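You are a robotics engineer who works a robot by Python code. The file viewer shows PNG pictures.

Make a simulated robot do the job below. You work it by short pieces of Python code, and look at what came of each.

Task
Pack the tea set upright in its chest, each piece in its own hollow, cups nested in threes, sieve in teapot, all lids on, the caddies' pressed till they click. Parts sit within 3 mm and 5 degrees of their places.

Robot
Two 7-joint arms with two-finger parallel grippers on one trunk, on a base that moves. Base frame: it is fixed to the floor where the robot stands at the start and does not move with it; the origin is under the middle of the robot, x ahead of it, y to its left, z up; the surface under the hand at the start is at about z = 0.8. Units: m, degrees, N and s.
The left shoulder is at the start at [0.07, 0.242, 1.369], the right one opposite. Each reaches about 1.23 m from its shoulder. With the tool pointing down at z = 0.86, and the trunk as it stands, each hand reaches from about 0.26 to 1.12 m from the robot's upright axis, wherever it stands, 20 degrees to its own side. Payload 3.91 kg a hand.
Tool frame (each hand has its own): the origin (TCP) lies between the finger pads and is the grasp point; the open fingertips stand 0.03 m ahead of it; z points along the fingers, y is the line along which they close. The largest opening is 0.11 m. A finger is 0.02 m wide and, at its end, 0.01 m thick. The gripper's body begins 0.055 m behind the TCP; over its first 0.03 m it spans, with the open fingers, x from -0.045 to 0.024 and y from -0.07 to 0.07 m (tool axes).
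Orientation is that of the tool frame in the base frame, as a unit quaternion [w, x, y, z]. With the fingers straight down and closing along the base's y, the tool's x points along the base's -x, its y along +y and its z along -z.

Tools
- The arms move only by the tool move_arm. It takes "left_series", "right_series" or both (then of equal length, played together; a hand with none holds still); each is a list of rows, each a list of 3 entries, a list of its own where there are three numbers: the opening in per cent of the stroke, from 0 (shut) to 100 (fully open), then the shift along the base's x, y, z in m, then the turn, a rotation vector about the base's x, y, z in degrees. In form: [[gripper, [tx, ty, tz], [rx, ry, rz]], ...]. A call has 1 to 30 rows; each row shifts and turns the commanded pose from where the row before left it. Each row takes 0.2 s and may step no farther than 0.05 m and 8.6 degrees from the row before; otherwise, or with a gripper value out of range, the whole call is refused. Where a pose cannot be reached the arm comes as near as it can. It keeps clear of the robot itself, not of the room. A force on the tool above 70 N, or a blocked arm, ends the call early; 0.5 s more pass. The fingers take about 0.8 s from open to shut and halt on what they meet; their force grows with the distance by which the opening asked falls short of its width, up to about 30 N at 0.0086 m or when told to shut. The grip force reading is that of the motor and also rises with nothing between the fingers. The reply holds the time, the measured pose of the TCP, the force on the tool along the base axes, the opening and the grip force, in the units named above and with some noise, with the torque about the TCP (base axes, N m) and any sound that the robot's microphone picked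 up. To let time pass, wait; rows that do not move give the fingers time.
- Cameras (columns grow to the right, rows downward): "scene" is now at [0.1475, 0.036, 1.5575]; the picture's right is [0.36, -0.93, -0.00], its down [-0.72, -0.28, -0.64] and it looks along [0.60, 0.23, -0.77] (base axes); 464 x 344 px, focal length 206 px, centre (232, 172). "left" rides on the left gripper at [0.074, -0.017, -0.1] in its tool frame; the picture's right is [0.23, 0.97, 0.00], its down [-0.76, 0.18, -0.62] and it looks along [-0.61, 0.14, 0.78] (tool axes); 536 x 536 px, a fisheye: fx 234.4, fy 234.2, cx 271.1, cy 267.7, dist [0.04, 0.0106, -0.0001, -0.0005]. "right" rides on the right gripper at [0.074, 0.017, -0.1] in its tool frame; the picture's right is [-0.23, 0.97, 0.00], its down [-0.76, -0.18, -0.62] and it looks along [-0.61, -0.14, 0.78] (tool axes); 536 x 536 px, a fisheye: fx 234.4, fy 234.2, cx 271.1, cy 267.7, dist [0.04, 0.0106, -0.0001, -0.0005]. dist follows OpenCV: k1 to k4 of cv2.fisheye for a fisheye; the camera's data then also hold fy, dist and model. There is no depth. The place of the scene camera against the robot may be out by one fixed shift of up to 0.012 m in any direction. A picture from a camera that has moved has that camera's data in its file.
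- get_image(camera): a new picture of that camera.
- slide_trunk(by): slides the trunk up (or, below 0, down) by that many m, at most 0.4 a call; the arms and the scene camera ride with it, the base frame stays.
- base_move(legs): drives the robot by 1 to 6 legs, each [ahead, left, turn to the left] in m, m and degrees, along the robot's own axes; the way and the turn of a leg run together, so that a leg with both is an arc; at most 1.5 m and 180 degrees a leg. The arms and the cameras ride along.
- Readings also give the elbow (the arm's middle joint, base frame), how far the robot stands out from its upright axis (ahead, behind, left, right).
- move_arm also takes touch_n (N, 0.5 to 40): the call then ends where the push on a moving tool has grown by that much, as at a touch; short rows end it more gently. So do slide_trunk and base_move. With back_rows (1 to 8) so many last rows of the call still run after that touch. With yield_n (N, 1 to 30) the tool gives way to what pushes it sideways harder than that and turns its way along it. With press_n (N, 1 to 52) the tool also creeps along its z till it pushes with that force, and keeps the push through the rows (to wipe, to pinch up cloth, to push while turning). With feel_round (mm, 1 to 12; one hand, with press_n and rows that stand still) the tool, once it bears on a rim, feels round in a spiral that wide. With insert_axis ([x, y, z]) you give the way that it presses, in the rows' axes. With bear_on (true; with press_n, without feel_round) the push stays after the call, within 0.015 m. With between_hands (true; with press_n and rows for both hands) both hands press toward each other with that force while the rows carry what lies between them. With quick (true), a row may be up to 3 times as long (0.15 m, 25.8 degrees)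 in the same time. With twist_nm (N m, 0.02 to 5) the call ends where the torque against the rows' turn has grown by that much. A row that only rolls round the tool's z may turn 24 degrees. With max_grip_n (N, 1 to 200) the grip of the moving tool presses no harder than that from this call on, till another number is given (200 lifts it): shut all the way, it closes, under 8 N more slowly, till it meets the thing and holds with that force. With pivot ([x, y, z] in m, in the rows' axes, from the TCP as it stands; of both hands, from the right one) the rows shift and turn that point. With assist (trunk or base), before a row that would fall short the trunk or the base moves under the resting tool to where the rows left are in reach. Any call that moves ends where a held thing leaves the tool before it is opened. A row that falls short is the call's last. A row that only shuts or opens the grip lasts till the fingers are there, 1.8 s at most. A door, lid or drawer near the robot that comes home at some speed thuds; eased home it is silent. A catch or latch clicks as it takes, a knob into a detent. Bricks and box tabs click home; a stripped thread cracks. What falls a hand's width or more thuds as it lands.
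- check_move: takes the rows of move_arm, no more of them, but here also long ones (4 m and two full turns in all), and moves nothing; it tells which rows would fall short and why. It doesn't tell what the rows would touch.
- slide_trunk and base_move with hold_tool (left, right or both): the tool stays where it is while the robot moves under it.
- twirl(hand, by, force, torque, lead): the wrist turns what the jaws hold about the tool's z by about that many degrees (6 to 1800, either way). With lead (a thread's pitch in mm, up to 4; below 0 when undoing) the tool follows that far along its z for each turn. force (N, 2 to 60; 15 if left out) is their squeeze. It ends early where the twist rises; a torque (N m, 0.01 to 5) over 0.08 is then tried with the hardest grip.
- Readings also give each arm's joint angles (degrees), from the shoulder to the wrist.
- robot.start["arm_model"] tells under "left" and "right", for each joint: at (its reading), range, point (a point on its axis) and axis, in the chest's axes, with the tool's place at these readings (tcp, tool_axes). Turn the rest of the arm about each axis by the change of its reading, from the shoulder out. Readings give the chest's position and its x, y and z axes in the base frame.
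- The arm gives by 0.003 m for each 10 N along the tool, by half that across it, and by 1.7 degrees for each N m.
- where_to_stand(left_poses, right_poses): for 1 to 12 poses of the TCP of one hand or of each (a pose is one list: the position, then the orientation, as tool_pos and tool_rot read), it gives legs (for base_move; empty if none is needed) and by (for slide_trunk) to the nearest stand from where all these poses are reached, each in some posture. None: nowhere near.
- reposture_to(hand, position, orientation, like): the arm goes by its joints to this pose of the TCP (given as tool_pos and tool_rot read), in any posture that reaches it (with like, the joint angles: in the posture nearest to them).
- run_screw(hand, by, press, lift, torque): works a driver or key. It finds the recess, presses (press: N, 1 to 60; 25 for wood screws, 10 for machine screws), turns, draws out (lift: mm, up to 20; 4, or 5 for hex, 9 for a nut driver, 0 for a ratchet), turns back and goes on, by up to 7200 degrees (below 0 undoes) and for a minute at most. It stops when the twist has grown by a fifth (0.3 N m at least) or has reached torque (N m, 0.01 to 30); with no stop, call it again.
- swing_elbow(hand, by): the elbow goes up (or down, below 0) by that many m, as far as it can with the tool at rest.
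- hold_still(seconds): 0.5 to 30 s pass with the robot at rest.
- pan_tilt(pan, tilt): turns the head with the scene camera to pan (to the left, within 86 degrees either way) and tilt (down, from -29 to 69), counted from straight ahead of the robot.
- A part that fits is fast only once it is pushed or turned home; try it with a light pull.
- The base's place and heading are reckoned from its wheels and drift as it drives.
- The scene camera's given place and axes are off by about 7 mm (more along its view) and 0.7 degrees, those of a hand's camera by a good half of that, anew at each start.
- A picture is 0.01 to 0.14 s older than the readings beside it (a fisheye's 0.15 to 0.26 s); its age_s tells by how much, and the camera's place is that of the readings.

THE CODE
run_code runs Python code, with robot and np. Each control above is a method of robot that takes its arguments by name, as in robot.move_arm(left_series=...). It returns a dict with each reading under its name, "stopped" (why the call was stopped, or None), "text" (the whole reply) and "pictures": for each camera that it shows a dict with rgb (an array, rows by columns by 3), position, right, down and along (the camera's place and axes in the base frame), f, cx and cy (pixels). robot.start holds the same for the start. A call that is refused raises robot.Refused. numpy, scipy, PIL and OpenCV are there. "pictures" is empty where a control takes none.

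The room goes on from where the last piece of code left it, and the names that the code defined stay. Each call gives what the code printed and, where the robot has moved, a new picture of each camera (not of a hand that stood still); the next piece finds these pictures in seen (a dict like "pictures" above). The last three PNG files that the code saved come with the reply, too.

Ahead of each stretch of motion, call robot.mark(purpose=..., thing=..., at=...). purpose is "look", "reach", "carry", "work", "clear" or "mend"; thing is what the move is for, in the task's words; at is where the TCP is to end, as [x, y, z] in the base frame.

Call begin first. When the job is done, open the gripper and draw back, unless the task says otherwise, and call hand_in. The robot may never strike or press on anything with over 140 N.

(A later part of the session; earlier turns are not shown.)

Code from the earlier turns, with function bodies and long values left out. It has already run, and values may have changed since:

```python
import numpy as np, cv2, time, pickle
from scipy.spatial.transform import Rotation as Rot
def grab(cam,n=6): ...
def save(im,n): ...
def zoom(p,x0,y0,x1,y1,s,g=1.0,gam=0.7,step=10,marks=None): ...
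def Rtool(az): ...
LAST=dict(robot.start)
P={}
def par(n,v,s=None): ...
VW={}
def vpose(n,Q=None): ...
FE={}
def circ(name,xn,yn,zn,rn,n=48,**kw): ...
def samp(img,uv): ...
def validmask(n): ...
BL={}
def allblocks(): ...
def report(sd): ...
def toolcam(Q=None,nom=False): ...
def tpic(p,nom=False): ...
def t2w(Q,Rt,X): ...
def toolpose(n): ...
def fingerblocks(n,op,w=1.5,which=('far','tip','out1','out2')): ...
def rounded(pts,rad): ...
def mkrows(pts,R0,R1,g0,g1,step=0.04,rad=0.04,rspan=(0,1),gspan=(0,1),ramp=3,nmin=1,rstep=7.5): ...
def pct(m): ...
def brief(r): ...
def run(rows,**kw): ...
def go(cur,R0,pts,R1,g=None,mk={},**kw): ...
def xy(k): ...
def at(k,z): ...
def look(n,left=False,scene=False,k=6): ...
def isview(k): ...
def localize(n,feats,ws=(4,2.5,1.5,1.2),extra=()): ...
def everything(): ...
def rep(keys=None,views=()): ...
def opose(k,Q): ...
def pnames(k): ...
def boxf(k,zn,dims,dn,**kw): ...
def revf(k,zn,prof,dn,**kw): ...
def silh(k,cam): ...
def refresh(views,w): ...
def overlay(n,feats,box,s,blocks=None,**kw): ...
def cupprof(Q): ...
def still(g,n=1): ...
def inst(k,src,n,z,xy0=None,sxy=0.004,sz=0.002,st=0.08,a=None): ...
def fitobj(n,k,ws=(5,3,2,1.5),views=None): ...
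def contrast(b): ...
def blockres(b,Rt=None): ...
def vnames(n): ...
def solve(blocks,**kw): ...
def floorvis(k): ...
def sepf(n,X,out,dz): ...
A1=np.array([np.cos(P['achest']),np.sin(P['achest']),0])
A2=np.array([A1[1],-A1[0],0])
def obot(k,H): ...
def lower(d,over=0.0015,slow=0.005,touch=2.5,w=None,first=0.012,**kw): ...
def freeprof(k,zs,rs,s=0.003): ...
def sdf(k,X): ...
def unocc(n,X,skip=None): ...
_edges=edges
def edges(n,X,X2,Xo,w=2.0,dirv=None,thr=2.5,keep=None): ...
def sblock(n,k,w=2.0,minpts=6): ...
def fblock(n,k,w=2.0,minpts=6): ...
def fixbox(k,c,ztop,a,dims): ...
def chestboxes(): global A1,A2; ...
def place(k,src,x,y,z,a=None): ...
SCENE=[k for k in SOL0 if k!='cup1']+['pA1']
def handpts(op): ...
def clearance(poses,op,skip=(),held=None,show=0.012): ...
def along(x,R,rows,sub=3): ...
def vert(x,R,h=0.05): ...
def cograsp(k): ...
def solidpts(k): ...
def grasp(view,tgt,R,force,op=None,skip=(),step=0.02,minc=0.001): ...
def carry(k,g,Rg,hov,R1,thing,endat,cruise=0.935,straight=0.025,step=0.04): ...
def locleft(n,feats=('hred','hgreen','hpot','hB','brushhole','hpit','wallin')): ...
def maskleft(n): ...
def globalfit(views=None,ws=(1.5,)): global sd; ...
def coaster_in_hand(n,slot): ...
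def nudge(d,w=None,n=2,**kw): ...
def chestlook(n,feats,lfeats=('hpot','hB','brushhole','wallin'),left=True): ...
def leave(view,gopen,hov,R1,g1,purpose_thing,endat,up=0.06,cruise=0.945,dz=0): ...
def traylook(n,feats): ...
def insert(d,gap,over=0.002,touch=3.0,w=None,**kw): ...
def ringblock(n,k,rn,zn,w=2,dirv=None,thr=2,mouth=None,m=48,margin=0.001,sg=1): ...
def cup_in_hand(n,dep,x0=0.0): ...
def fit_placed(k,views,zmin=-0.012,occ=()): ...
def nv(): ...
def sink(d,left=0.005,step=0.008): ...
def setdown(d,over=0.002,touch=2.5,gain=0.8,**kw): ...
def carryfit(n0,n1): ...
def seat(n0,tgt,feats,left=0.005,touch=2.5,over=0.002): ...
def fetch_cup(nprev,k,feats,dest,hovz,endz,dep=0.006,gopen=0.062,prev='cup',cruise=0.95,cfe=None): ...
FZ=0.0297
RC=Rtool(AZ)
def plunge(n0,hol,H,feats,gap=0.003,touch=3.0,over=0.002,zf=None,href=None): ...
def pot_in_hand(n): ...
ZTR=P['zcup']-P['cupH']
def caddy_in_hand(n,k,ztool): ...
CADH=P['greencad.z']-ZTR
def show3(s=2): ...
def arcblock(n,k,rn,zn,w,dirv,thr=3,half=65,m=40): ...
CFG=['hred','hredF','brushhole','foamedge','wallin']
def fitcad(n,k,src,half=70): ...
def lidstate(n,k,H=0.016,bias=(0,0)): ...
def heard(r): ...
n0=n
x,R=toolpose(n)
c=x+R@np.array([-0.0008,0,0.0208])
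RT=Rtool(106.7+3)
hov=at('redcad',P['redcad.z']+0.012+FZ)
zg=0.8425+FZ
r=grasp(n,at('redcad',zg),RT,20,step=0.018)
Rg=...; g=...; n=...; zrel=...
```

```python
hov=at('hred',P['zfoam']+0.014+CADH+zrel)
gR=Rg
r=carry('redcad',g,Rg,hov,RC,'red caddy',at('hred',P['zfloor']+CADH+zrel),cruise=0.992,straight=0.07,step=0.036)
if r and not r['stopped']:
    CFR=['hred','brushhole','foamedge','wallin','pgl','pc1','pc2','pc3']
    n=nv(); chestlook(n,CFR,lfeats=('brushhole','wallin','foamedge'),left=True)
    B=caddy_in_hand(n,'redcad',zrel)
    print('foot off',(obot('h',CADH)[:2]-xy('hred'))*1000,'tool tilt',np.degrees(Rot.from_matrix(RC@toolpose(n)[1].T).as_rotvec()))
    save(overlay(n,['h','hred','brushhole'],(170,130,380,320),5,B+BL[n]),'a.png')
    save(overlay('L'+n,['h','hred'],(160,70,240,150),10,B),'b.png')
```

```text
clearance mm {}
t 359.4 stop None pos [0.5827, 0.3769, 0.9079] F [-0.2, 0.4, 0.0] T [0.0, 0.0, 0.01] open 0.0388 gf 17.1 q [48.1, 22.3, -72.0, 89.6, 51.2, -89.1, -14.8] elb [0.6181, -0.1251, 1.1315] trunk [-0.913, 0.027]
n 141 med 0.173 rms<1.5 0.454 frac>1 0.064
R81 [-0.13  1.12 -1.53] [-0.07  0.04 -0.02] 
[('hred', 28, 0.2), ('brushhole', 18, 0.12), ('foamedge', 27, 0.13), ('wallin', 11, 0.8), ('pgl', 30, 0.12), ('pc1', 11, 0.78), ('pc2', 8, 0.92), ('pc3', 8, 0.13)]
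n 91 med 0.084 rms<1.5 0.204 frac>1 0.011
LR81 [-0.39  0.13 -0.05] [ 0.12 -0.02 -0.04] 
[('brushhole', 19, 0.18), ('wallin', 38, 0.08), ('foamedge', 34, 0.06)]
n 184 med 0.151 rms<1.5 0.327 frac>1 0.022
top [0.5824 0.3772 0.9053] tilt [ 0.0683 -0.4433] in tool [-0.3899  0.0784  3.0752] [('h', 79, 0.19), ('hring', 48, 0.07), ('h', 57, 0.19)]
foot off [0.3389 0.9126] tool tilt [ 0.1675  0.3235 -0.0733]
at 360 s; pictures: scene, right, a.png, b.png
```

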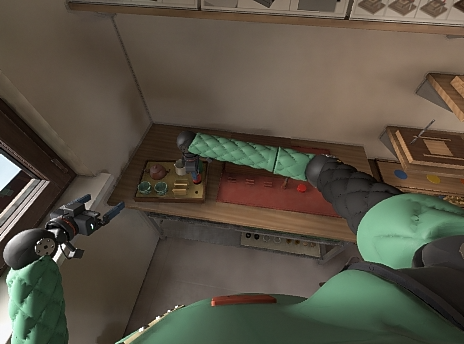

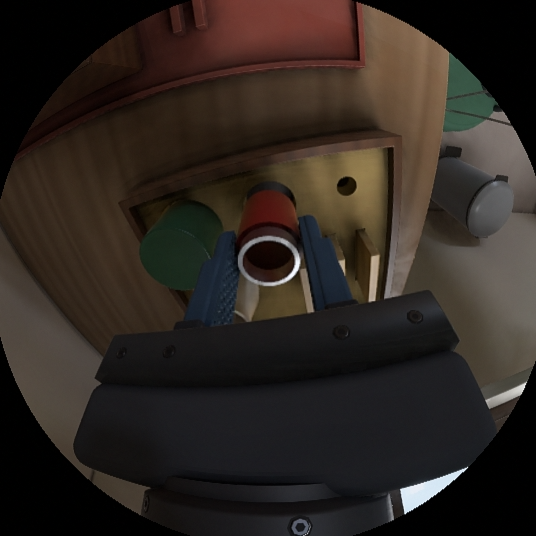

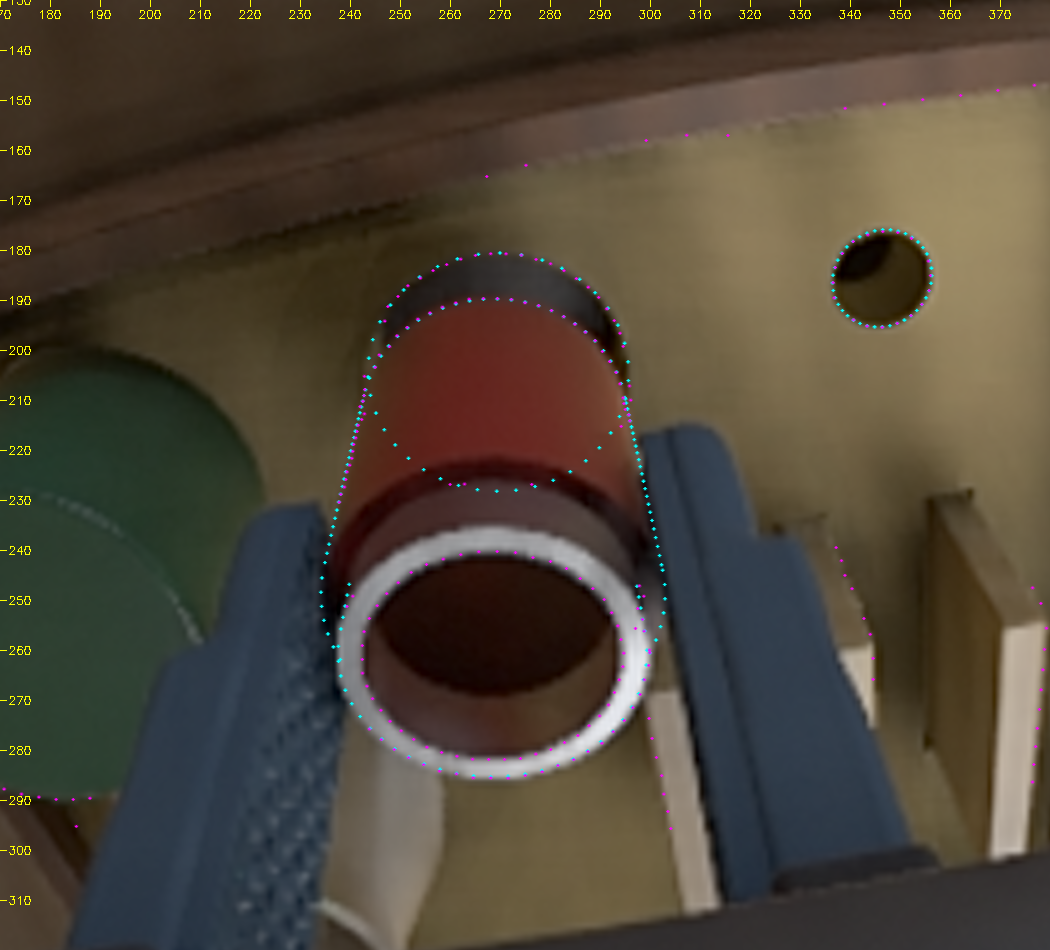

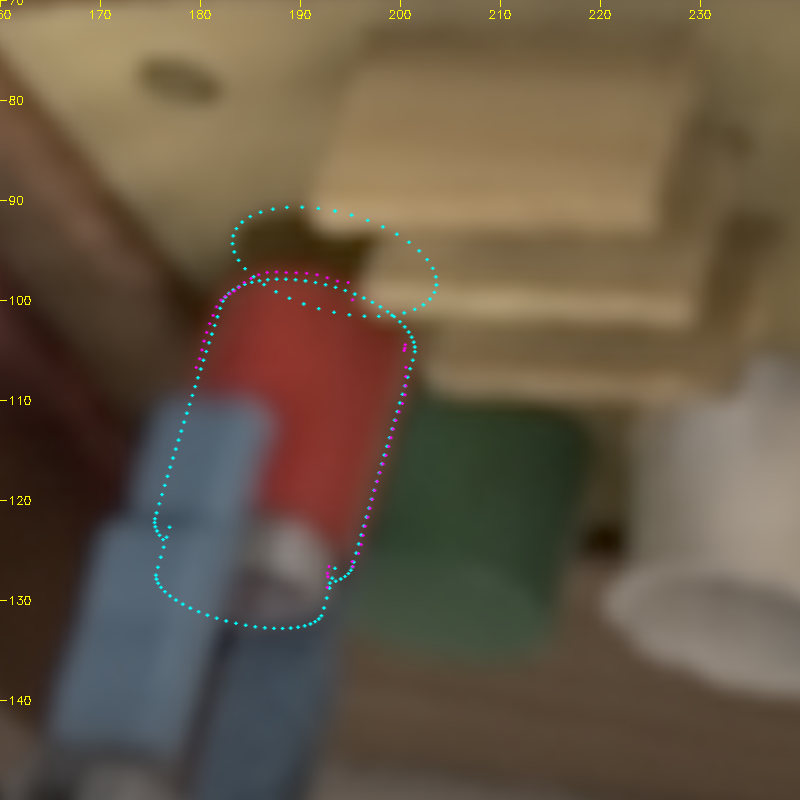

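```python
CFR=['brushhole','foamedge','pgl','pc3']
r,n=plunge(n,'hred',CADH,CFR+['hred'],gap=0.003,touch=3.0,over=0.003)
save(overlay(n,['hred','brushhole','pgl'],(130,130,380,320),4,BL[n]),'a.png')
```

```text
to go [ -0.3389  -0.9126 -34.5421]
t 360.6 stop None pos [0.5829, 0.3753, 0.8987] F [-0.3, -0.5, -0.2] T [-0.01, 0.04, 0.02] open 0.0388 gf 17.2 q [47.6, 22.2, -72.2, 89.0, 50.8, -88.4, -15.0] elb [0.616, -0.1256, 1.1299] trunk [-0.913, 0.027]
n 108 med 0.091 rms<1.5 0.278 frac>1 0.019
R82 [-0.45  0.56 -1.31] [-0.03 -0.03  0.02] 
[('brushhole', 18, 0.05), ('foamedge', 25, 0.11), ('pgl', 29, 0.06), ('pc3', 7, 0.24), ('hred', 29, 0.18)]
rest [  0.3235   0.4708 -25.4828]
t 364.0 stop stopped in row 12 (right hand): the force on the tool changed by as much as was asked; the commanded pose now lies on the row's line, as far along as the tool got pos [0.5832, 0.3754, 0.8729] F [-0.1, 0.7, -0.8] T [0.01, 0.0, -0.01] open 0.0388 gf 17.9 q [46.6, 21.5, -72.7, 86.8, 49.8, -86.5, -15.9] elb [0.6076, -0.1261, 1.1224] trunk [-0.913, 0.027]
   >> stopped in row 12 (right hand): the force on the tool changed by as much as was asked; the commanded pose now lies on the row's line, as far along as the tool got
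went down 26.0 of 25.5
n 65 med 0.09 rms<1.5 0.289 frac>1 0.031
R83 [ 0.09  0.19 -0.98] [-0.03 -0.05  0.06] 
[('brushhole', 18, 0.09), ('foamedge', 20, 0.07), ('pgl', 21, 0.09), ('hred', 6, 0.83)]
off at the end [-0.5376  0.2561 -0.579 ] [0.2, 0.5, 0.0]
at 365 s; pictures: scene, right, a.png
```

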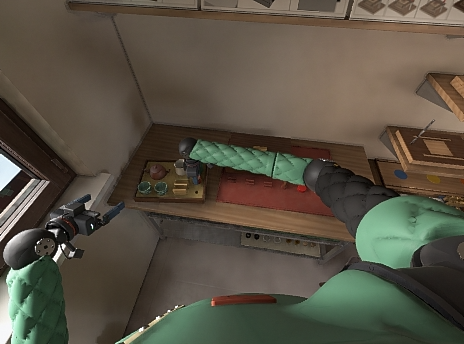

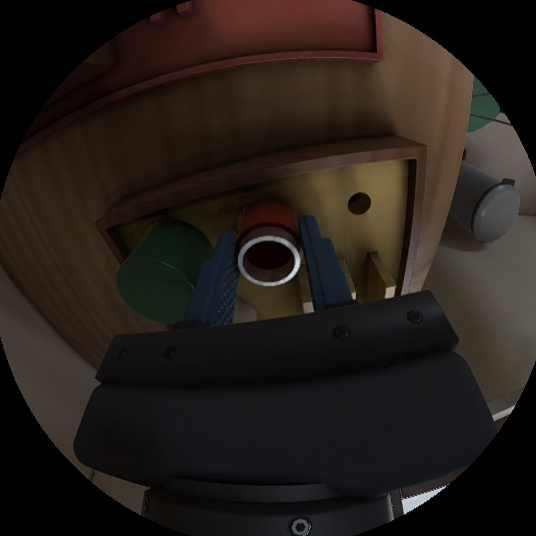

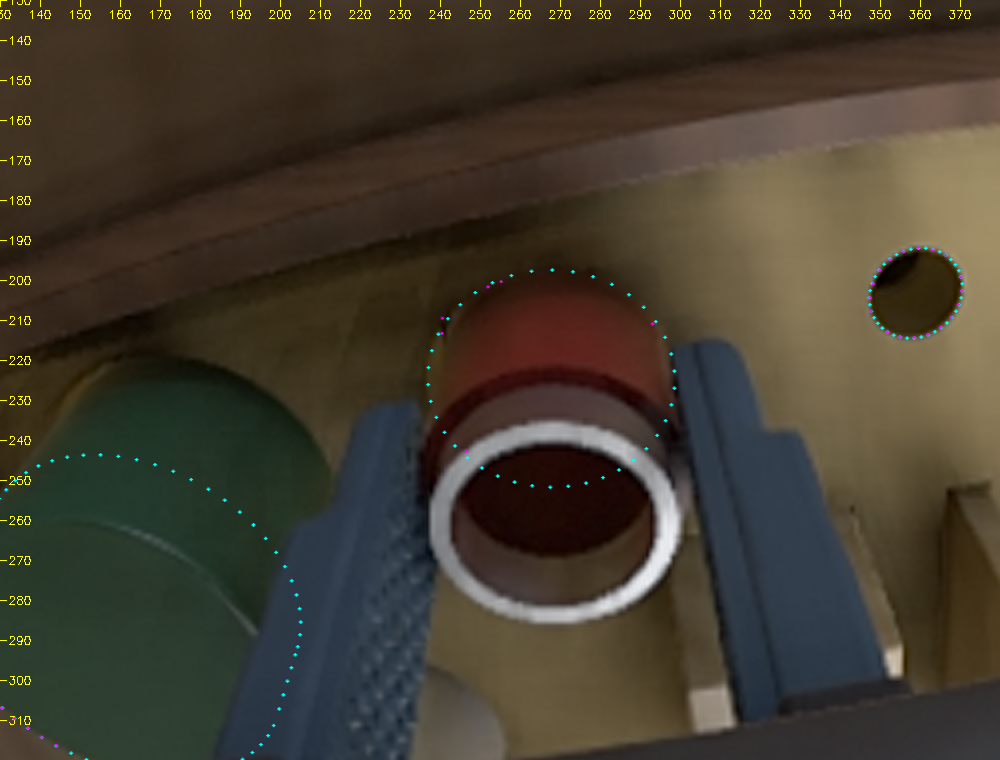

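```python
place('prc','redcad',P['hred.x']-0.0005,P['hred.y']+0.0003,P['zfloor']+CADH-0.0003); SCENE.append('prc')
zg=ZTR+0.0052+FZ
hov=at('redlid',zg+0.03)
clearance(vert(at('redlid',zg),RC),0.056)
r=leave(n,0.047,hov,RC,0.056,('red caddy','red caddy lid'),at('redlid',zg),cruise=0.95)
if r:
    n=nv(); traylook(n,['redlid'])
    save(overlay(n,['redlid','brush'],(160,130,400,340),4,BL[n]),'a.png')
```

```text
clearance mm {'redlid': 8.1, 'tray': 5.7}
clearance mm {'pgc': 11.3, 'pgl': 7.1, 'prc': 3.0}
clearance mm {}
t 365.1 stop None pos [0.583, 0.3754, 0.8726] F [-0.4, 0.7, 0.0] T [-0.01, 0.02, 0.01] open 0.047 gf 0.1 q [46.6, 21.5, -72.7, 86.7, 49.8, -86.5, -15.9] elb [0.6076, -0.1261, 1.1224] trunk [-0.913, 0.027]
   >> right_mean force: [-0.03, -0.01, -0.73]
t 369.8 stop None pos [0.7632, -0.1033, 0.8712] F [1.3, -0.1, 0.0] T [0.02, -0.01, -0.02] open 0.0562 gf 0.2 q [32.0, 67.9, -64.9, 104.3, 61.8, -66.8, -38.4] elb [0.6013, -0.5266, 1.2748] trunk [-0.913, 0.027]
n 50 med 0.266 rms<1.5 0.475 frac>1 0.06
R84 [ 0.48 -0.2   0.22] [-0.01 -0.02 -0.01] 
[('redlid', 50, 0.26)]
tool [ 0.7635 -0.1031  0.8727]
at 370 s; pictures: scene, right, a.png
```

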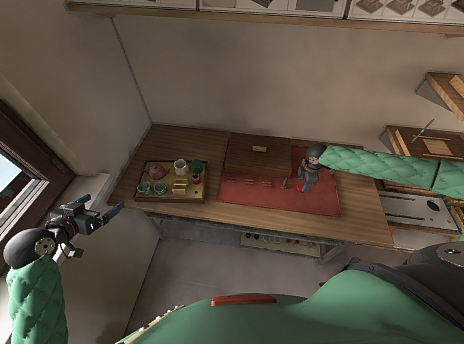

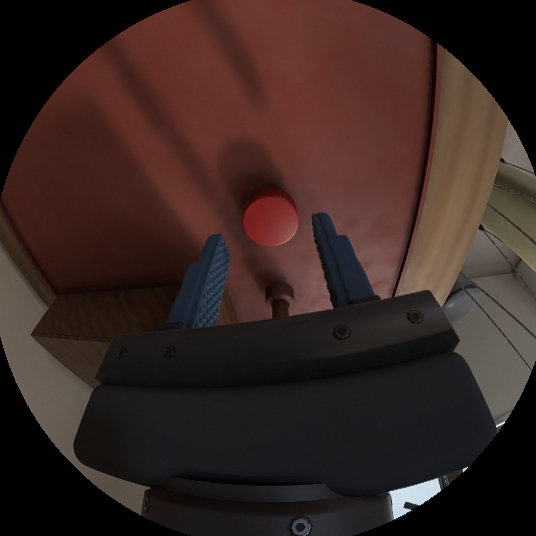

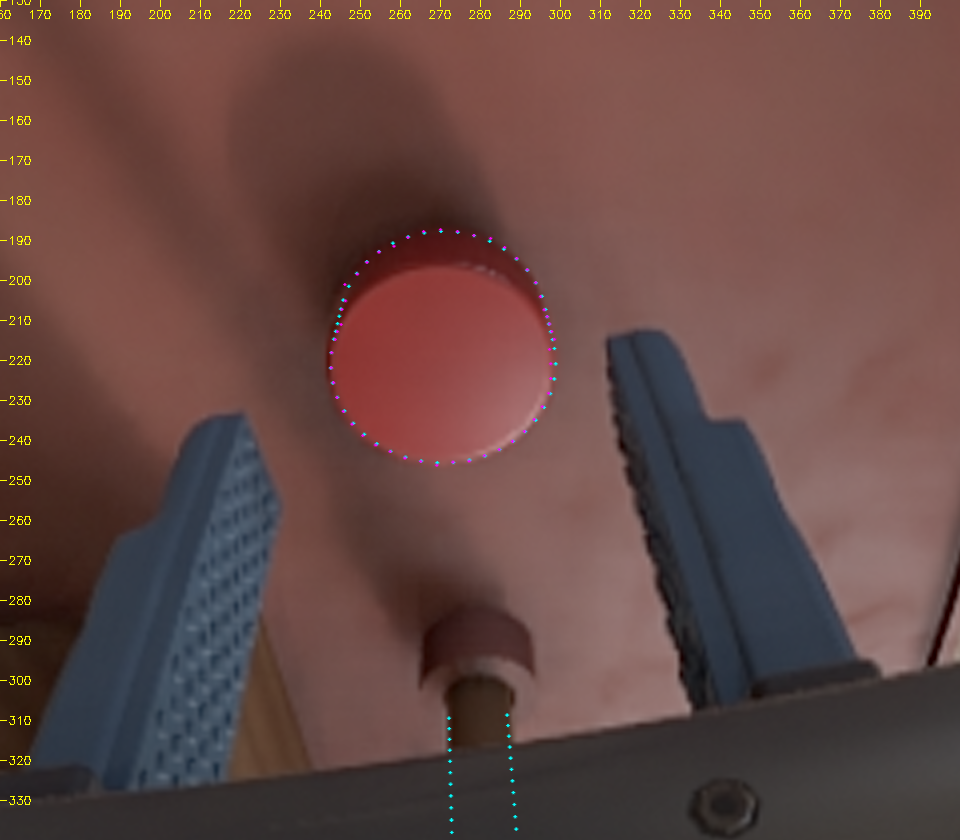

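```python
r=grasp(n,at('redlid',zg),RC,20,skip=('tray',),step=0.014)
if r:
    n=nv(); traylook(n,['redlid']); ng=n
    g,Rg=toolpose(n); rel=(at('redlid',P['redlid.z'])-g)@Rg; zrel=rel[2]; ax=Rg.T@np.array([0,0,1.]); print('in tool',rel*1000,'tips above tray',(g[2]-FZ-ZTR)*1000, LAST['right_tool_pos'])
    save(overlay(n,['redlid'],(210,170,330,290),8,BL[n],gam=0.6),'a.png')
```

```text
clearance mm {'redlid': 8.1}
t 371.6 stop None pos [0.7622, -0.1056, 0.8407] F [-0.2, -0.1, 1.0] T [0.0, -0.02, 0.04] open 0.0562 gf 0.1 q [31.5, 66.3, -66.6, 101.6, 61.0, -64.3, -39.0] elb [0.6052, -0.5241, 1.2639] trunk [-0.913, 0.027]
t 372.6 stop None pos [0.762, -0.1039, 0.8398] F [-0.7, -1.7, 2.2] T [-0.04, -0.03, -0.03] open 0.0397 gf 18.0 q [31.5, 66.3, -66.5, 101.5, 61.4, -64.4, -39.1] elb [0.6032, -0.5197, 1.2662] trunk [-0.913, 0.027]
   >> right_mean force: [-0.23, -0.11, 0.37]
n 36 med 0.298 rms<1.5 0.399 frac>1 0.0
R85 [ 0.39  1.97 -0.31] [ 0.05 -0.01 -0.01] 
[('redlid', 36, 0.3)]
tool [ 0.762  -0.1033  0.8414]
in tool [ 0.48   -0.0915 18.0594] tips above tray 4.8556108489618 [0.7619, -0.1038, 0.8398]
at 373 s; pictures: scene, right, a.png
```

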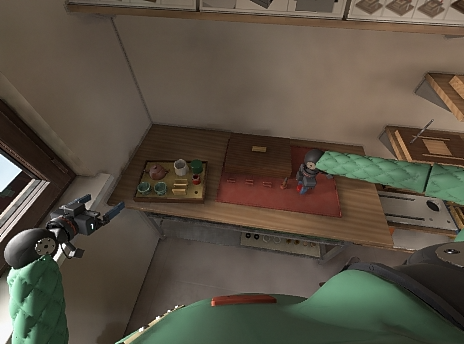

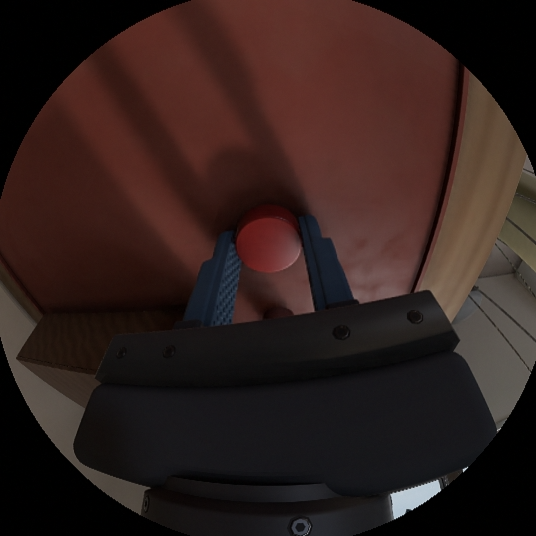

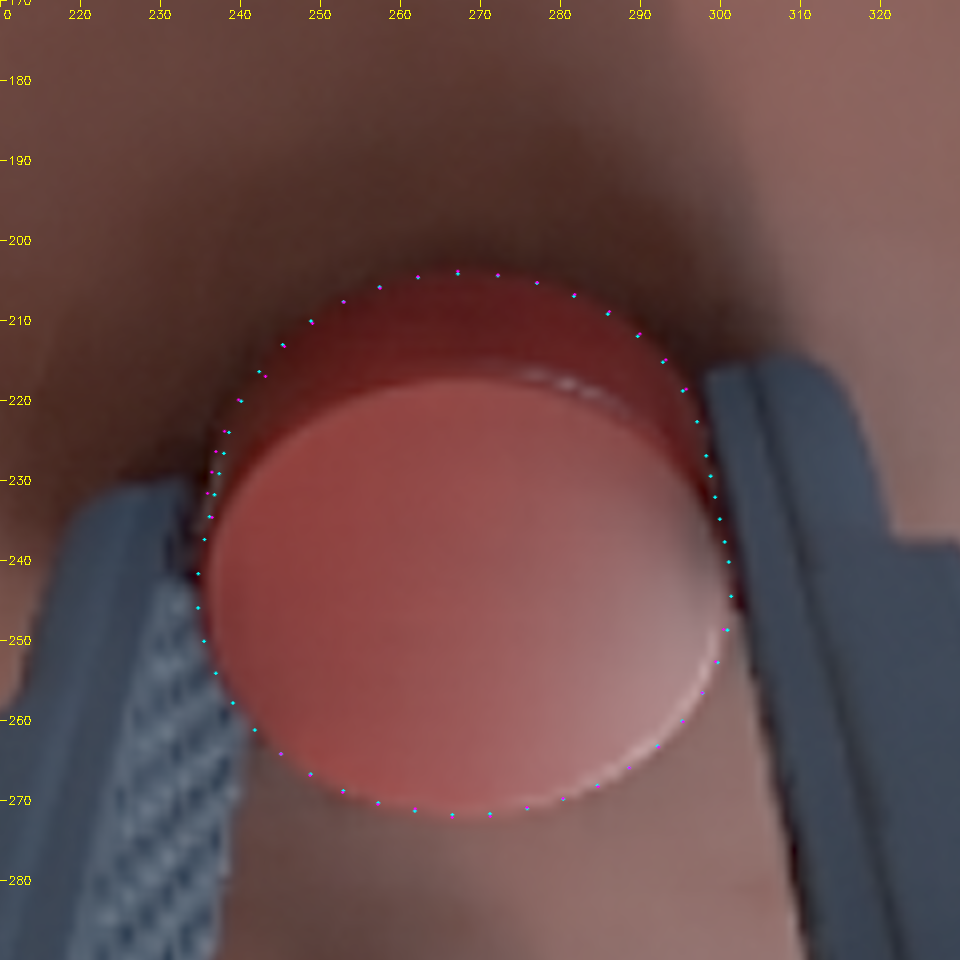

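```python
hov=at('prc',P['prc.z']+0.014+0.016+zrel)
r=carry('redlid',g,Rg,hov,RC,'red caddy lid',at('prc',P['prc.z']+0.005+zrel),cruise=0.95,straight=0.06,step=0.032)
if r and not r['stopped']:
    n=nv(); chestlook(n,CFR,lfeats=('brushhole','wallin','foamedge'),left=True)
    B0=fitcad(n,'prc','redcad')
    x,R=toolpose(n); inst('h','redlid',n,x[2]-zrel,sxy=0.002,sz=0.001,st=0.01)
    B=fitobj(n,'h',(3,2,1.5),views=[n,'L'+n])
    d,w,lev=lidstate(n,'prc')
    save(overlay(n,['h','prc'],(200,160,340,300),7,B+B0,gam=0.6),'a.png')
    save(overlay('L'+n,['h','prc'],(160,75,230,145),10,B),'b.png')
```

```text
clearance mm {'tray': 6.9}
t 378.7 stop None pos [0.5839, 0.3755, 0.9187] F [-0.1, -0.7, -0.5] T [0.04, 0.0, 0.0] open 0.0397 gf 17.7 q [47.9, 22.4, -70.6, 91.1, 51.1, -90.8, -14.6] elb [0.6181, -0.1279, 1.1286] trunk [-0.908, 0.032]
n 89 med 0.086 rms<1.5 0.177 frac>1 0.0
R86 [ 0.12 -0.15 -0.3 ] [-0.02  0.03  0.02] 
[('brushhole', 18, 0.08), ('foamedge', 28, 0.09), ('pgl', 31, 0.09), ('pc3', 12, 0.25)]
n 90 med 0.101 rms<1.5 0.218 frac>1 0.011
LR86 [-0.89  0.2  -0.44] [ 0.12 -0.02 -0.01] 
[('brushhole', 19, 0.16), ('wallin', 38, 0.09), ('foamedge', 33, 0.07)]
n 39 med 0.125 rms<1.5 0.303 frac>1 0.026
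prc [0.5822 0.377 ]
n 49 med 0.159 rms<1.5 0.288 frac>1 0.0
h top [0.5819 0.375  0.9017] tilt [-0.1004  0.0061] in tool [ 0.8383 -0.2745 17.7201] sd {'h.x': 0.14, 'h.y': 0.17, 'h.z': 0.25, 'h.a': 30.0, 'h.rx': 9.62, 'h.ry': 9.39}
lid edge to neck top mm [  0.3619   1.8598 -14.8742] turn to level [ 0.2827  0.71   -0.    ]
at 379 s; pictures: scene, right, a.png, b.png
```

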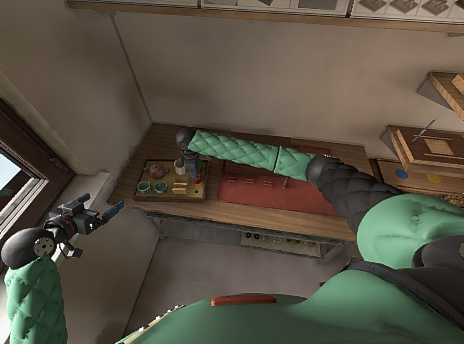

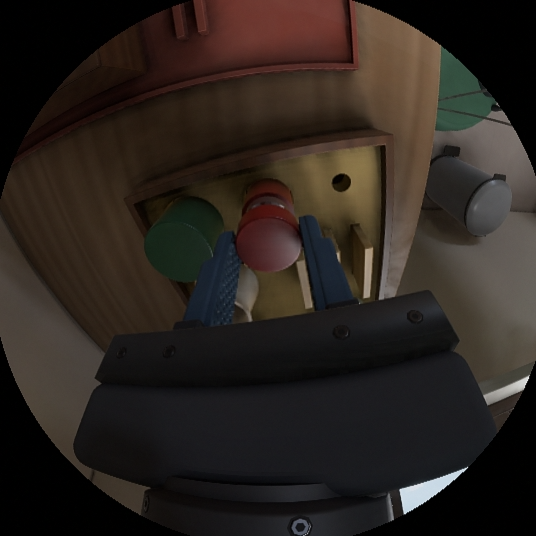

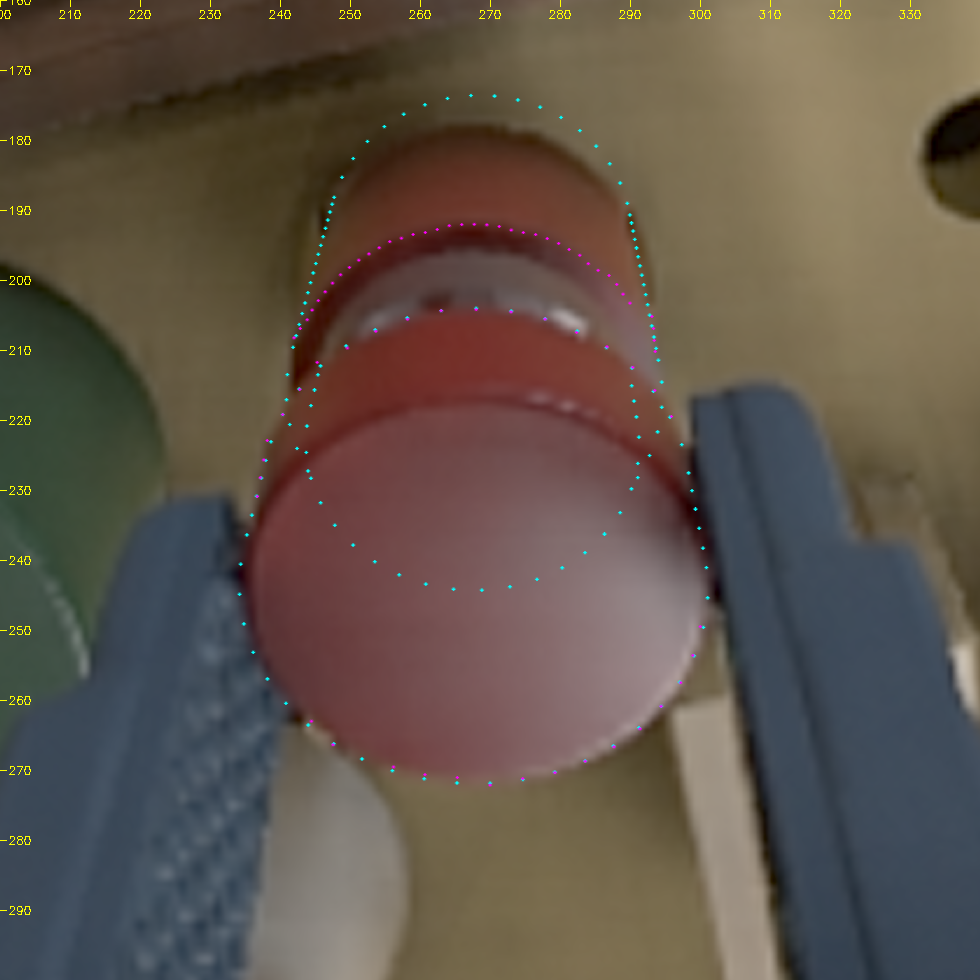

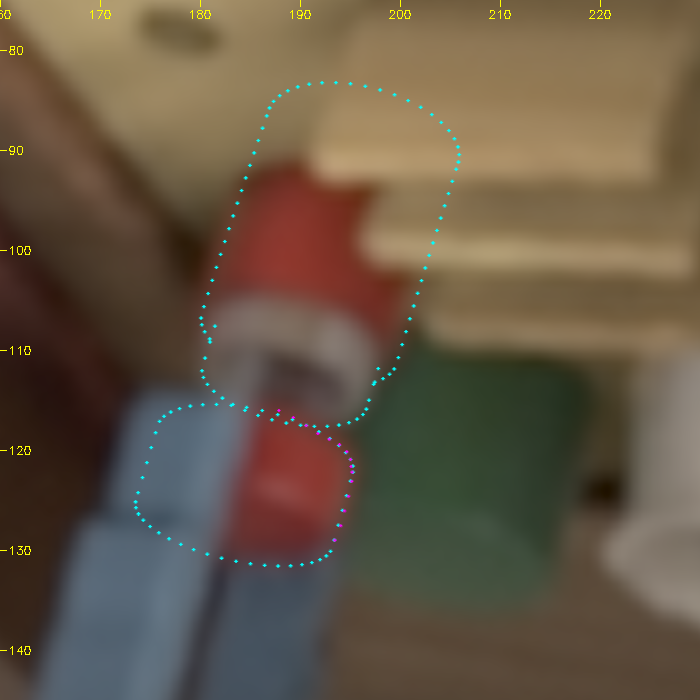

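```python
rel=np.array([0.00066,-0.00015,0.0179]); BIAS=-0.0004*A1[:2]
d,w,lev=lidstate(n,'prc',bias=BIAS); w=w*0.7
d=d-np.cross(w,lev)
h=-d[2]-0.002; v=np.array([.22,.33,.28,.17]); fl=[.6,.4,0,0]
r=run([[0,[float(d[0]*a),float(d[1]*a),float(-h*b)],(np.degrees(w)*a).tolist()] for a,b in zip(fl,v)])
n=nv(); chestlook(n,CFR,left=False)
d,w,lev=lidstate(n,'prc',bias=BIAS)
old=xy('prc').copy(); B0=fitcad(n,'prc','redcad',half=62)
d,w,lev=lidstate(n,'prc',bias=BIAS)
save(overlay(n,[],(220,170,320,280),9,B0,gam=0.6),'a.png')
```

```text
lid edge to neck top mm [  0.3936   1.6339 -15.0346] turn to level [ 0.2827  0.71   -0.    ]
t 380.3 stop None pos [0.5828, 0.3766, 0.9045] F [-0.2, 0.5, 0.3] T [0.04, 0.02, -0.02] open 0.0397 gf 17.4 q [47.8, 22.3, -71.4, 89.7, 51.6, -89.1, -15.1] elb [0.6164, -0.1282, 1.1244] trunk [-0.908, 0.032]
n 85 med 0.095 rms<1.5 0.168 frac>1 0.0
R87 [0.09 1.19 0.15] [ 0.03 -0.06  0.06] 
[('brushhole', 18, 0.09), ('foamedge', 28, 0.12), ('pgl', 29, 0.08), ('pc3', 10, 0.18)]
lid edge to neck top mm [ 0.246   0.1681 -1.1251] turn to level [ 0.0585  0.0213 -0.    ]
n 40 med 0.064 rms<1.5 0.109 frac>1 0.0
prc [0.5823 0.3769]
lid edge to neck top mm [ 0.341   0.0829 -1.1251] turn to level [ 0.0585  0.0213 -0.    ]
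at 381 s; pictures: scene, right, a.png
```

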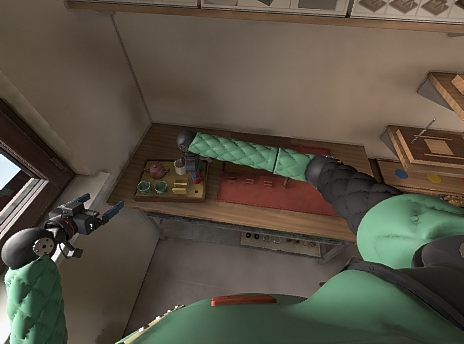

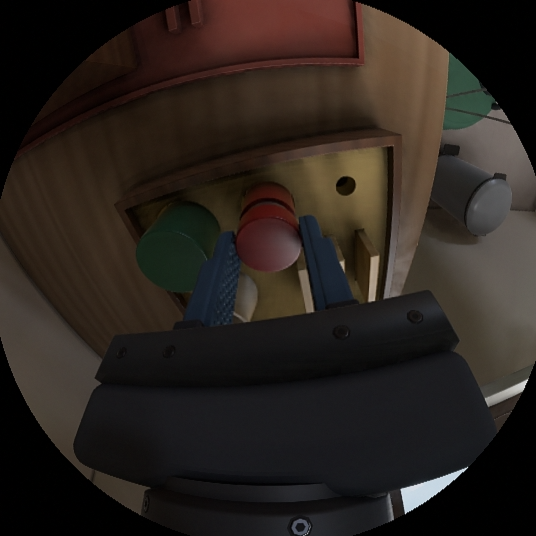

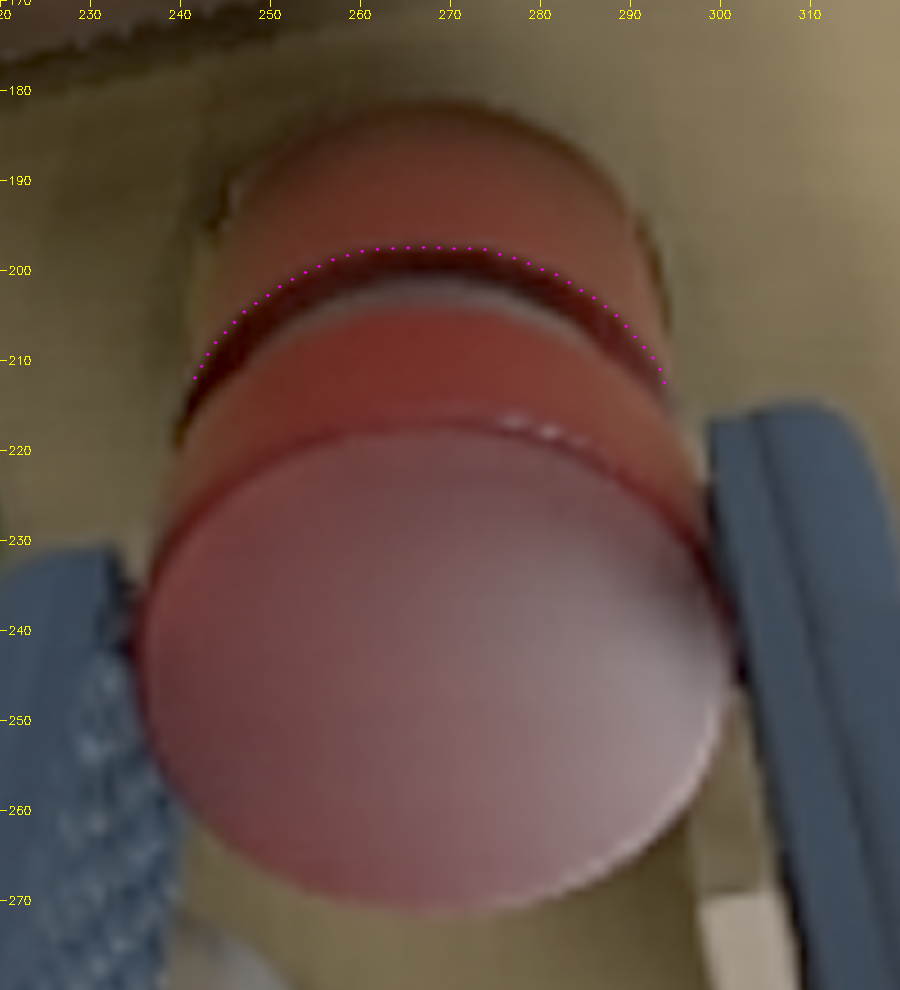

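```python
rows=[[0,[0.0003,0.0001,-0.0004],[0,0,0]]]+[[0,[0,0,-0.0018],[0,0,0]] for i in range(8)]
r=run(rows,touch_n=4)
n=nv(); chestlook(n,CFR,left=False)
d,w,lev=lidstate(n,'prc'); print(LAST['right_mean force'])
if d[2]>0.0085:
    robot.mark(purpose='work',thing='red caddy lid',at=at('prc',0.8752+0.0179).tolist())
    deep=0
    for zs in ([.002,.003,.003,.002],[.002,.003]):
        r=run([[0,[0,0,-z],[0,0,0]] for z in zs]+still(0,1),max_grip_n=28); deep+=sum(zs)
        if heard(r) or r['stopped']: break
    print(deep,heard(r))
p=grab('right',6)
save(np.hstack([zoom(VW[n]['p'],220,170,320,280,5.5,gam=0.6),zoom(p,220,170,320,280,5.5,gam=0.6)]),'a.png')
```

```text
t 382.3 stop stopped in row 5 (right hand): the force on the tool changed by as much as was asked; the commanded pose now lies on the row's line, as far along as the tool got pos [0.5819, 0.3771, 0.9021] F [0.1, 0.5, 1.0] T [-0.01, 0.0, 0.02] open 0.0397 gf 17.6 q [47.7, 22.2, -71.4, 89.4, 51.5, -88.9, -15.2] elb [0.614, -0.1285, 1.1246] trunk [-0.909, 0.031]
   >> stopped in row 5 (right hand): the force on the tool changed by as much as was asked; the commanded pose now lies on the row's line, as far along as the tool got
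n 82 med 0.099 rms<1.5 0.173 frac>1 0.0
R88 [ 0.07  1.16 -0.21] [ 0.05 -0.09  0.05] 
[('brushhole', 18, 0.09), ('foamedge', 24, 0.1), ('pgl', 29, 0.08), ('pc3', 11, 0.18)]
lid edge to neck top mm [-0.5188  0.2267  1.6597] turn to level [ 0.0781  0.0213 -0.    ]
[-0.21, 0.17, 0.05]
at 383 s; pictures: scene, a.png
```

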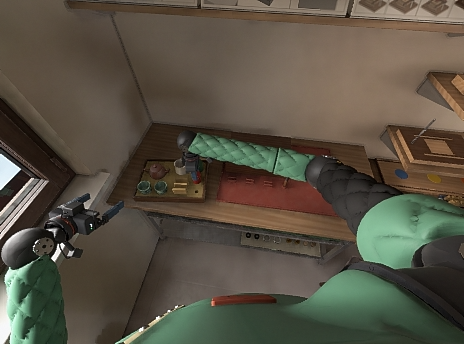

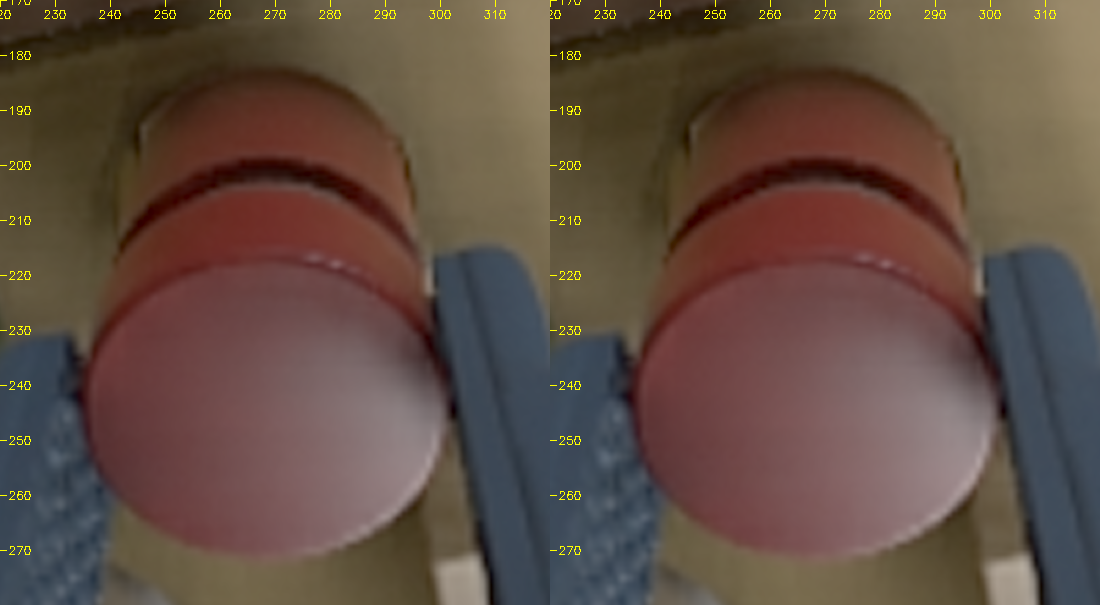

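```python
def arcfit(n,r,z,c0,dirv,half=55,w=2):
    FE['tmp']=dict(kind='rev',zn='tmp.z'); par('tmp.x',c0[0],0.003); par('tmp.y',c0[1],0.003); par('tmp.z',z,0.001); par('tmp.r',r,0.001)
    for ww in (w,1.5,1.2):
        c=vpose(n)[1]; a0=np.arctan2(c[1]-c0[1],c[0]-c0[0]); th=a0+np.radians(np.linspace(-half,half,40))
        def pts(Q,th,dr=0): return np.stack([Q['tmp.x']+(r+dr)*np.cos(th),Q['tmp.y']+(r+dr)*np.sin(th),0*th+z],1)
        ok,uv,nr,st=_edges(n,pts(P,th),pts(P,th+1e-3),pts(P,th,1e-4),ww,dirv,3,np.ones(40,bool))
        b=dict(view=n,names=['tmp.x','tmp.y'],fn=(lambda Q,Rt,tt=th[ok]:pts(Q,tt)),uv=uv[ok],nrm=nr[ok],sig=0.5,c=0.35,f='arc')
        solve([b],free=lambda q:q in('tmp.x','tmp.y'),verbose=False)
    return xy('tmp').copy(),b
BB=[]
for v in ['R86','R87','R88']:
    x,R=toolpose(v); lidc=x+R@(rel+np.array([0,0,0.0150]))
    c1,b1=arcfit(v,0.0201,P['prc.z']-0.0111,xy('prc'),(1,0,0)); c2,b2=arcfit(v,0.0201,lidc[2],lidc[:2],(-1,0,0) if v=='R88' else (-1,1,1))
    dd=c1-c2; print(v,'caddy',c1,'lid',c2,'lid by tool',lidc,'caddy-lid along A1,A2',dd@A1[:2]*1000,dd@A2[:2]*1000,len(b1['uv']),len(b2['uv']))
save(overlay('R88',[],(230,185,310,235),13,[b1,b2],gam=0.6),'a.png')
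```

```text
R86 caddy [0.5822 0.377 ] lid [0.5817 0.3748] lid by tool [0.5818 0.3751 0.8865] caddy-lid along A1,A2 1.8711421432563011 1.3288586700770721 34 36
R87 caddy [0.5823 0.3769] lid [0.5816 0.3761] lid by tool [0.582  0.3765 0.8726] caddy-lid along A1,A2 0.49031767851727415 0.9072884014563728 40 32
R88 caddy [0.5823 0.3769] lid [0.5826 0.3761] lid by tool [0.5827 0.3768 0.8698] caddy-lid along A1,A2 0.8848331706899731 0.0007749872479038598 40 40
at 383 s; pictures: a.png
```

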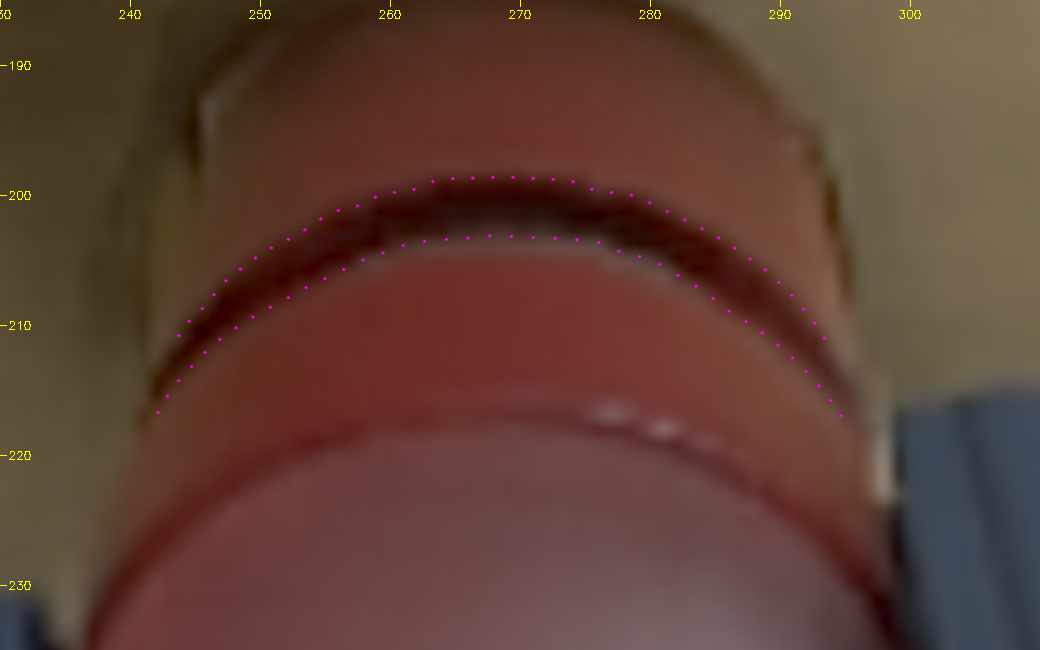

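```python
def lidrel(views,r,rel0,dirv):
    out=[]
    for v in views:
        x,R=toolpose(v); c=x+R@rel0; c2,b=arcfit(v,r,c[2],c[:2],dirv); out.append((np.r_[c2,c[2]]-x)@R); print(v,out[-1]*1000,len(b['uv']))
    return np.mean(out,0)
rg=lidrel(['R66','R70','R71'],0.0287,np.array([0.0008,0.0001,0.0151+0.0145]),(1,0,1))
for v in ['R66','R67','R69','R70','R71','R73','R74']:
    x,R=toolpose(v); c=x+R@rg; c1,b=arcfit(v,0.0287,0.8596,xy('pgc'),(0,1,0)); dd=c1-c[:2]
    print(v,'z',round(c[2],4),'caddy',c1,'A1,A2',np.round([dd@A1[:2]*1000,dd@A2[:2]*1000],2))
rr=lidrel(['R86','R87'],0.0201,rel+np.array([0,0,0.0145]),(0,1,1))
for v in ['R86','R87','R88']:
    x,R=toolpose(v); c=x+R@rr; c1,b=arcfit(v,0.0201,P['prc.z']-0.0111,xy('prc'),(1,0,0)); dd=c1-c[:2]
    print(v,'z',round(c[2],4),'caddy',c1,'A1,A2',np.round([dd@A1[:2]*1000,dd@A2[:2]*1000],2))
q=grab('left',8); save(zoom(q,170,88,215,133,20,gam=0.6,step=5),'a.png')
```

```text
R66 [ 1.2371  0.0986 29.6022] 22
R70 [ 1.092   0.0991 29.6028] 28
R71 [ 0.9442  0.308  29.5983] 27
R66 z 0.8757 caddy [0.6478 0.4102] A1,A2 [ 0.16 -0.17]
R67 z 0.8708 caddy [0.6479 0.4102] A1,A2 [ 0.23 -0.56]
R69 z 0.8649 caddy [0.6489 0.4095] A1,A2 [0.54 0.26]
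R70 z 0.8908 caddy [0.6488 0.4097] A1,A2 [1.04 0.93]
R71 z 0.8743 caddy [0.6488 0.4099] A1,A2 [-0.12 -0.02]
R73 z 0.8668 caddy [0.6492 0.4097] A1,A2 [0.95 0.28]
R74 z 0.8738 caddy [0.6493 0.4101] A1,A2 [2.01 0.32]
R86 [ 1.105   0.104  32.4005] 34
R87 [ 1.123   0.0218 32.3988] 24
R86 z 0.887 caddy [0.5822 0.377 ] A1,A2 [2.11 1.3 ]
R87 z 0.8731 caddy [0.5823 0.3769] A1,A2 [0.71 0.63]
R88 z 0.8703 caddy [0.5823 0.3769] A1,A2 [ 0.74 -0.1 ]
at 383 s; pictures: a.png
```

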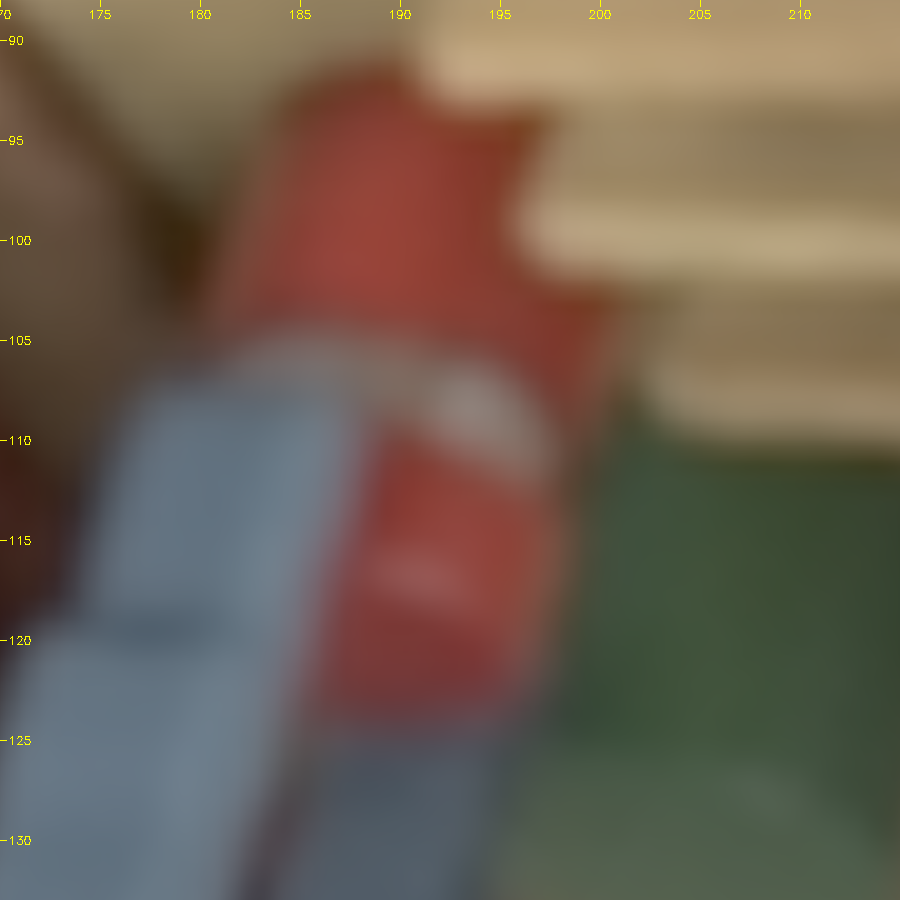

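```python
dd=-0.0004*A2+0.00025*A1
rows=[[0,[float(dd[0]),float(dd[1]),0],[0,0,0]]]+[[0,[0,0,-0.001],[0,0,0]]]+[[0,[0,0,-0.0018],[0,0,0]] for i in range(7)]
r=run(rows,touch_n=4)
n=nv(); chestlook(n,CFR,left=False)
d,w,lev=lidstate(n,'prc'); print(LAST['right_mean force'])
x,R=toolpose(n); c=x+R@rr
if d[2]>0.0085:
    robot.mark(purpose='work',thing='red caddy lid',at=at('prc',0.8752+0.0179).tolist())
    deep=0
    for zs in ([.002,.003,.003,.002],[.002,.003]):
        r=run([[0,[0,0,-z],[0,0,0]] for z in zs]+still(0,1),max_grip_n=28); deep+=sum(zs)
        if heard(r) or r['stopped']: break
    print(deep,heard(r))
else:
    c1,b=arcfit(n,0.0201,P['prc.z']-0.0111,xy('prc'),(1,0,0)); dd=c1-c[:2]
    print('z',round(c[2],4),'caddy',c1,'A1,A2',np.round([dd@A1[:2]*1000,dd@A2[:2]*1000],2))
p=grab('right',6)
save(np.hstack([zoom(VW[n]['p'],220,170,320,280,5.5,gam=0.6),zoom(p,220,170,320,280,5.5,gam=0.6)]),'a.png')
```

```text
t 385.0 stop stopped in row 8 (right hand): the force on the tool changed by as much as was asked; the commanded pose now lies on the row's line, as far along as the tool got pos [0.5828, 0.3764, 0.8945] F [-0.5, 0.3, 1.5] T [-0.03, -0.02, 0.0] open 0.0397 gf 16.9 q [47.4, 22.0, -71.5, 88.6, 51.2, -88.4, -15.5] elb [0.6142, -0.126, 1.124] trunk [-0.909, 0.031]
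   >> stopped in row 8 (right hand): the force on the tool changed by as much as was asked; the commanded pose now lies on the row's line, as far along as the tool got
n 78 med 0.118 rms<1.5 0.193 frac>1 0.0
R89 [ 0.75 -0.27  0.4 ] [-0.01 -0.04  0.01] 
[('brushhole', 18, 0.09), ('foamedge', 21, 0.1), ('pgl', 29, 0.09), ('pc3', 10, 0.32)]
lid edge to neck top mm [-0.4684 -0.0815 10.0077] turn to level [ 0.1042  0.1006 -0.    ]
[-0.2, 0.14, 2.02]
t 386.5 stop None pos [0.5826, 0.3778, 0.8923] F [-0.7, -2.0, 18.5] T [-0.05, 0.05, 0.06] open 0.0393 gf 29.5 q [47.3, 21.8, -71.6, 88.1, 51.1, -88.1, -15.9] elb [0.6128, -0.1253, 1.1197] trunk [-0.909, 0.031]
   >> heard: snap
0.01 ['heard: snap']
at 387 s; pictures: scene, right, a.png
```

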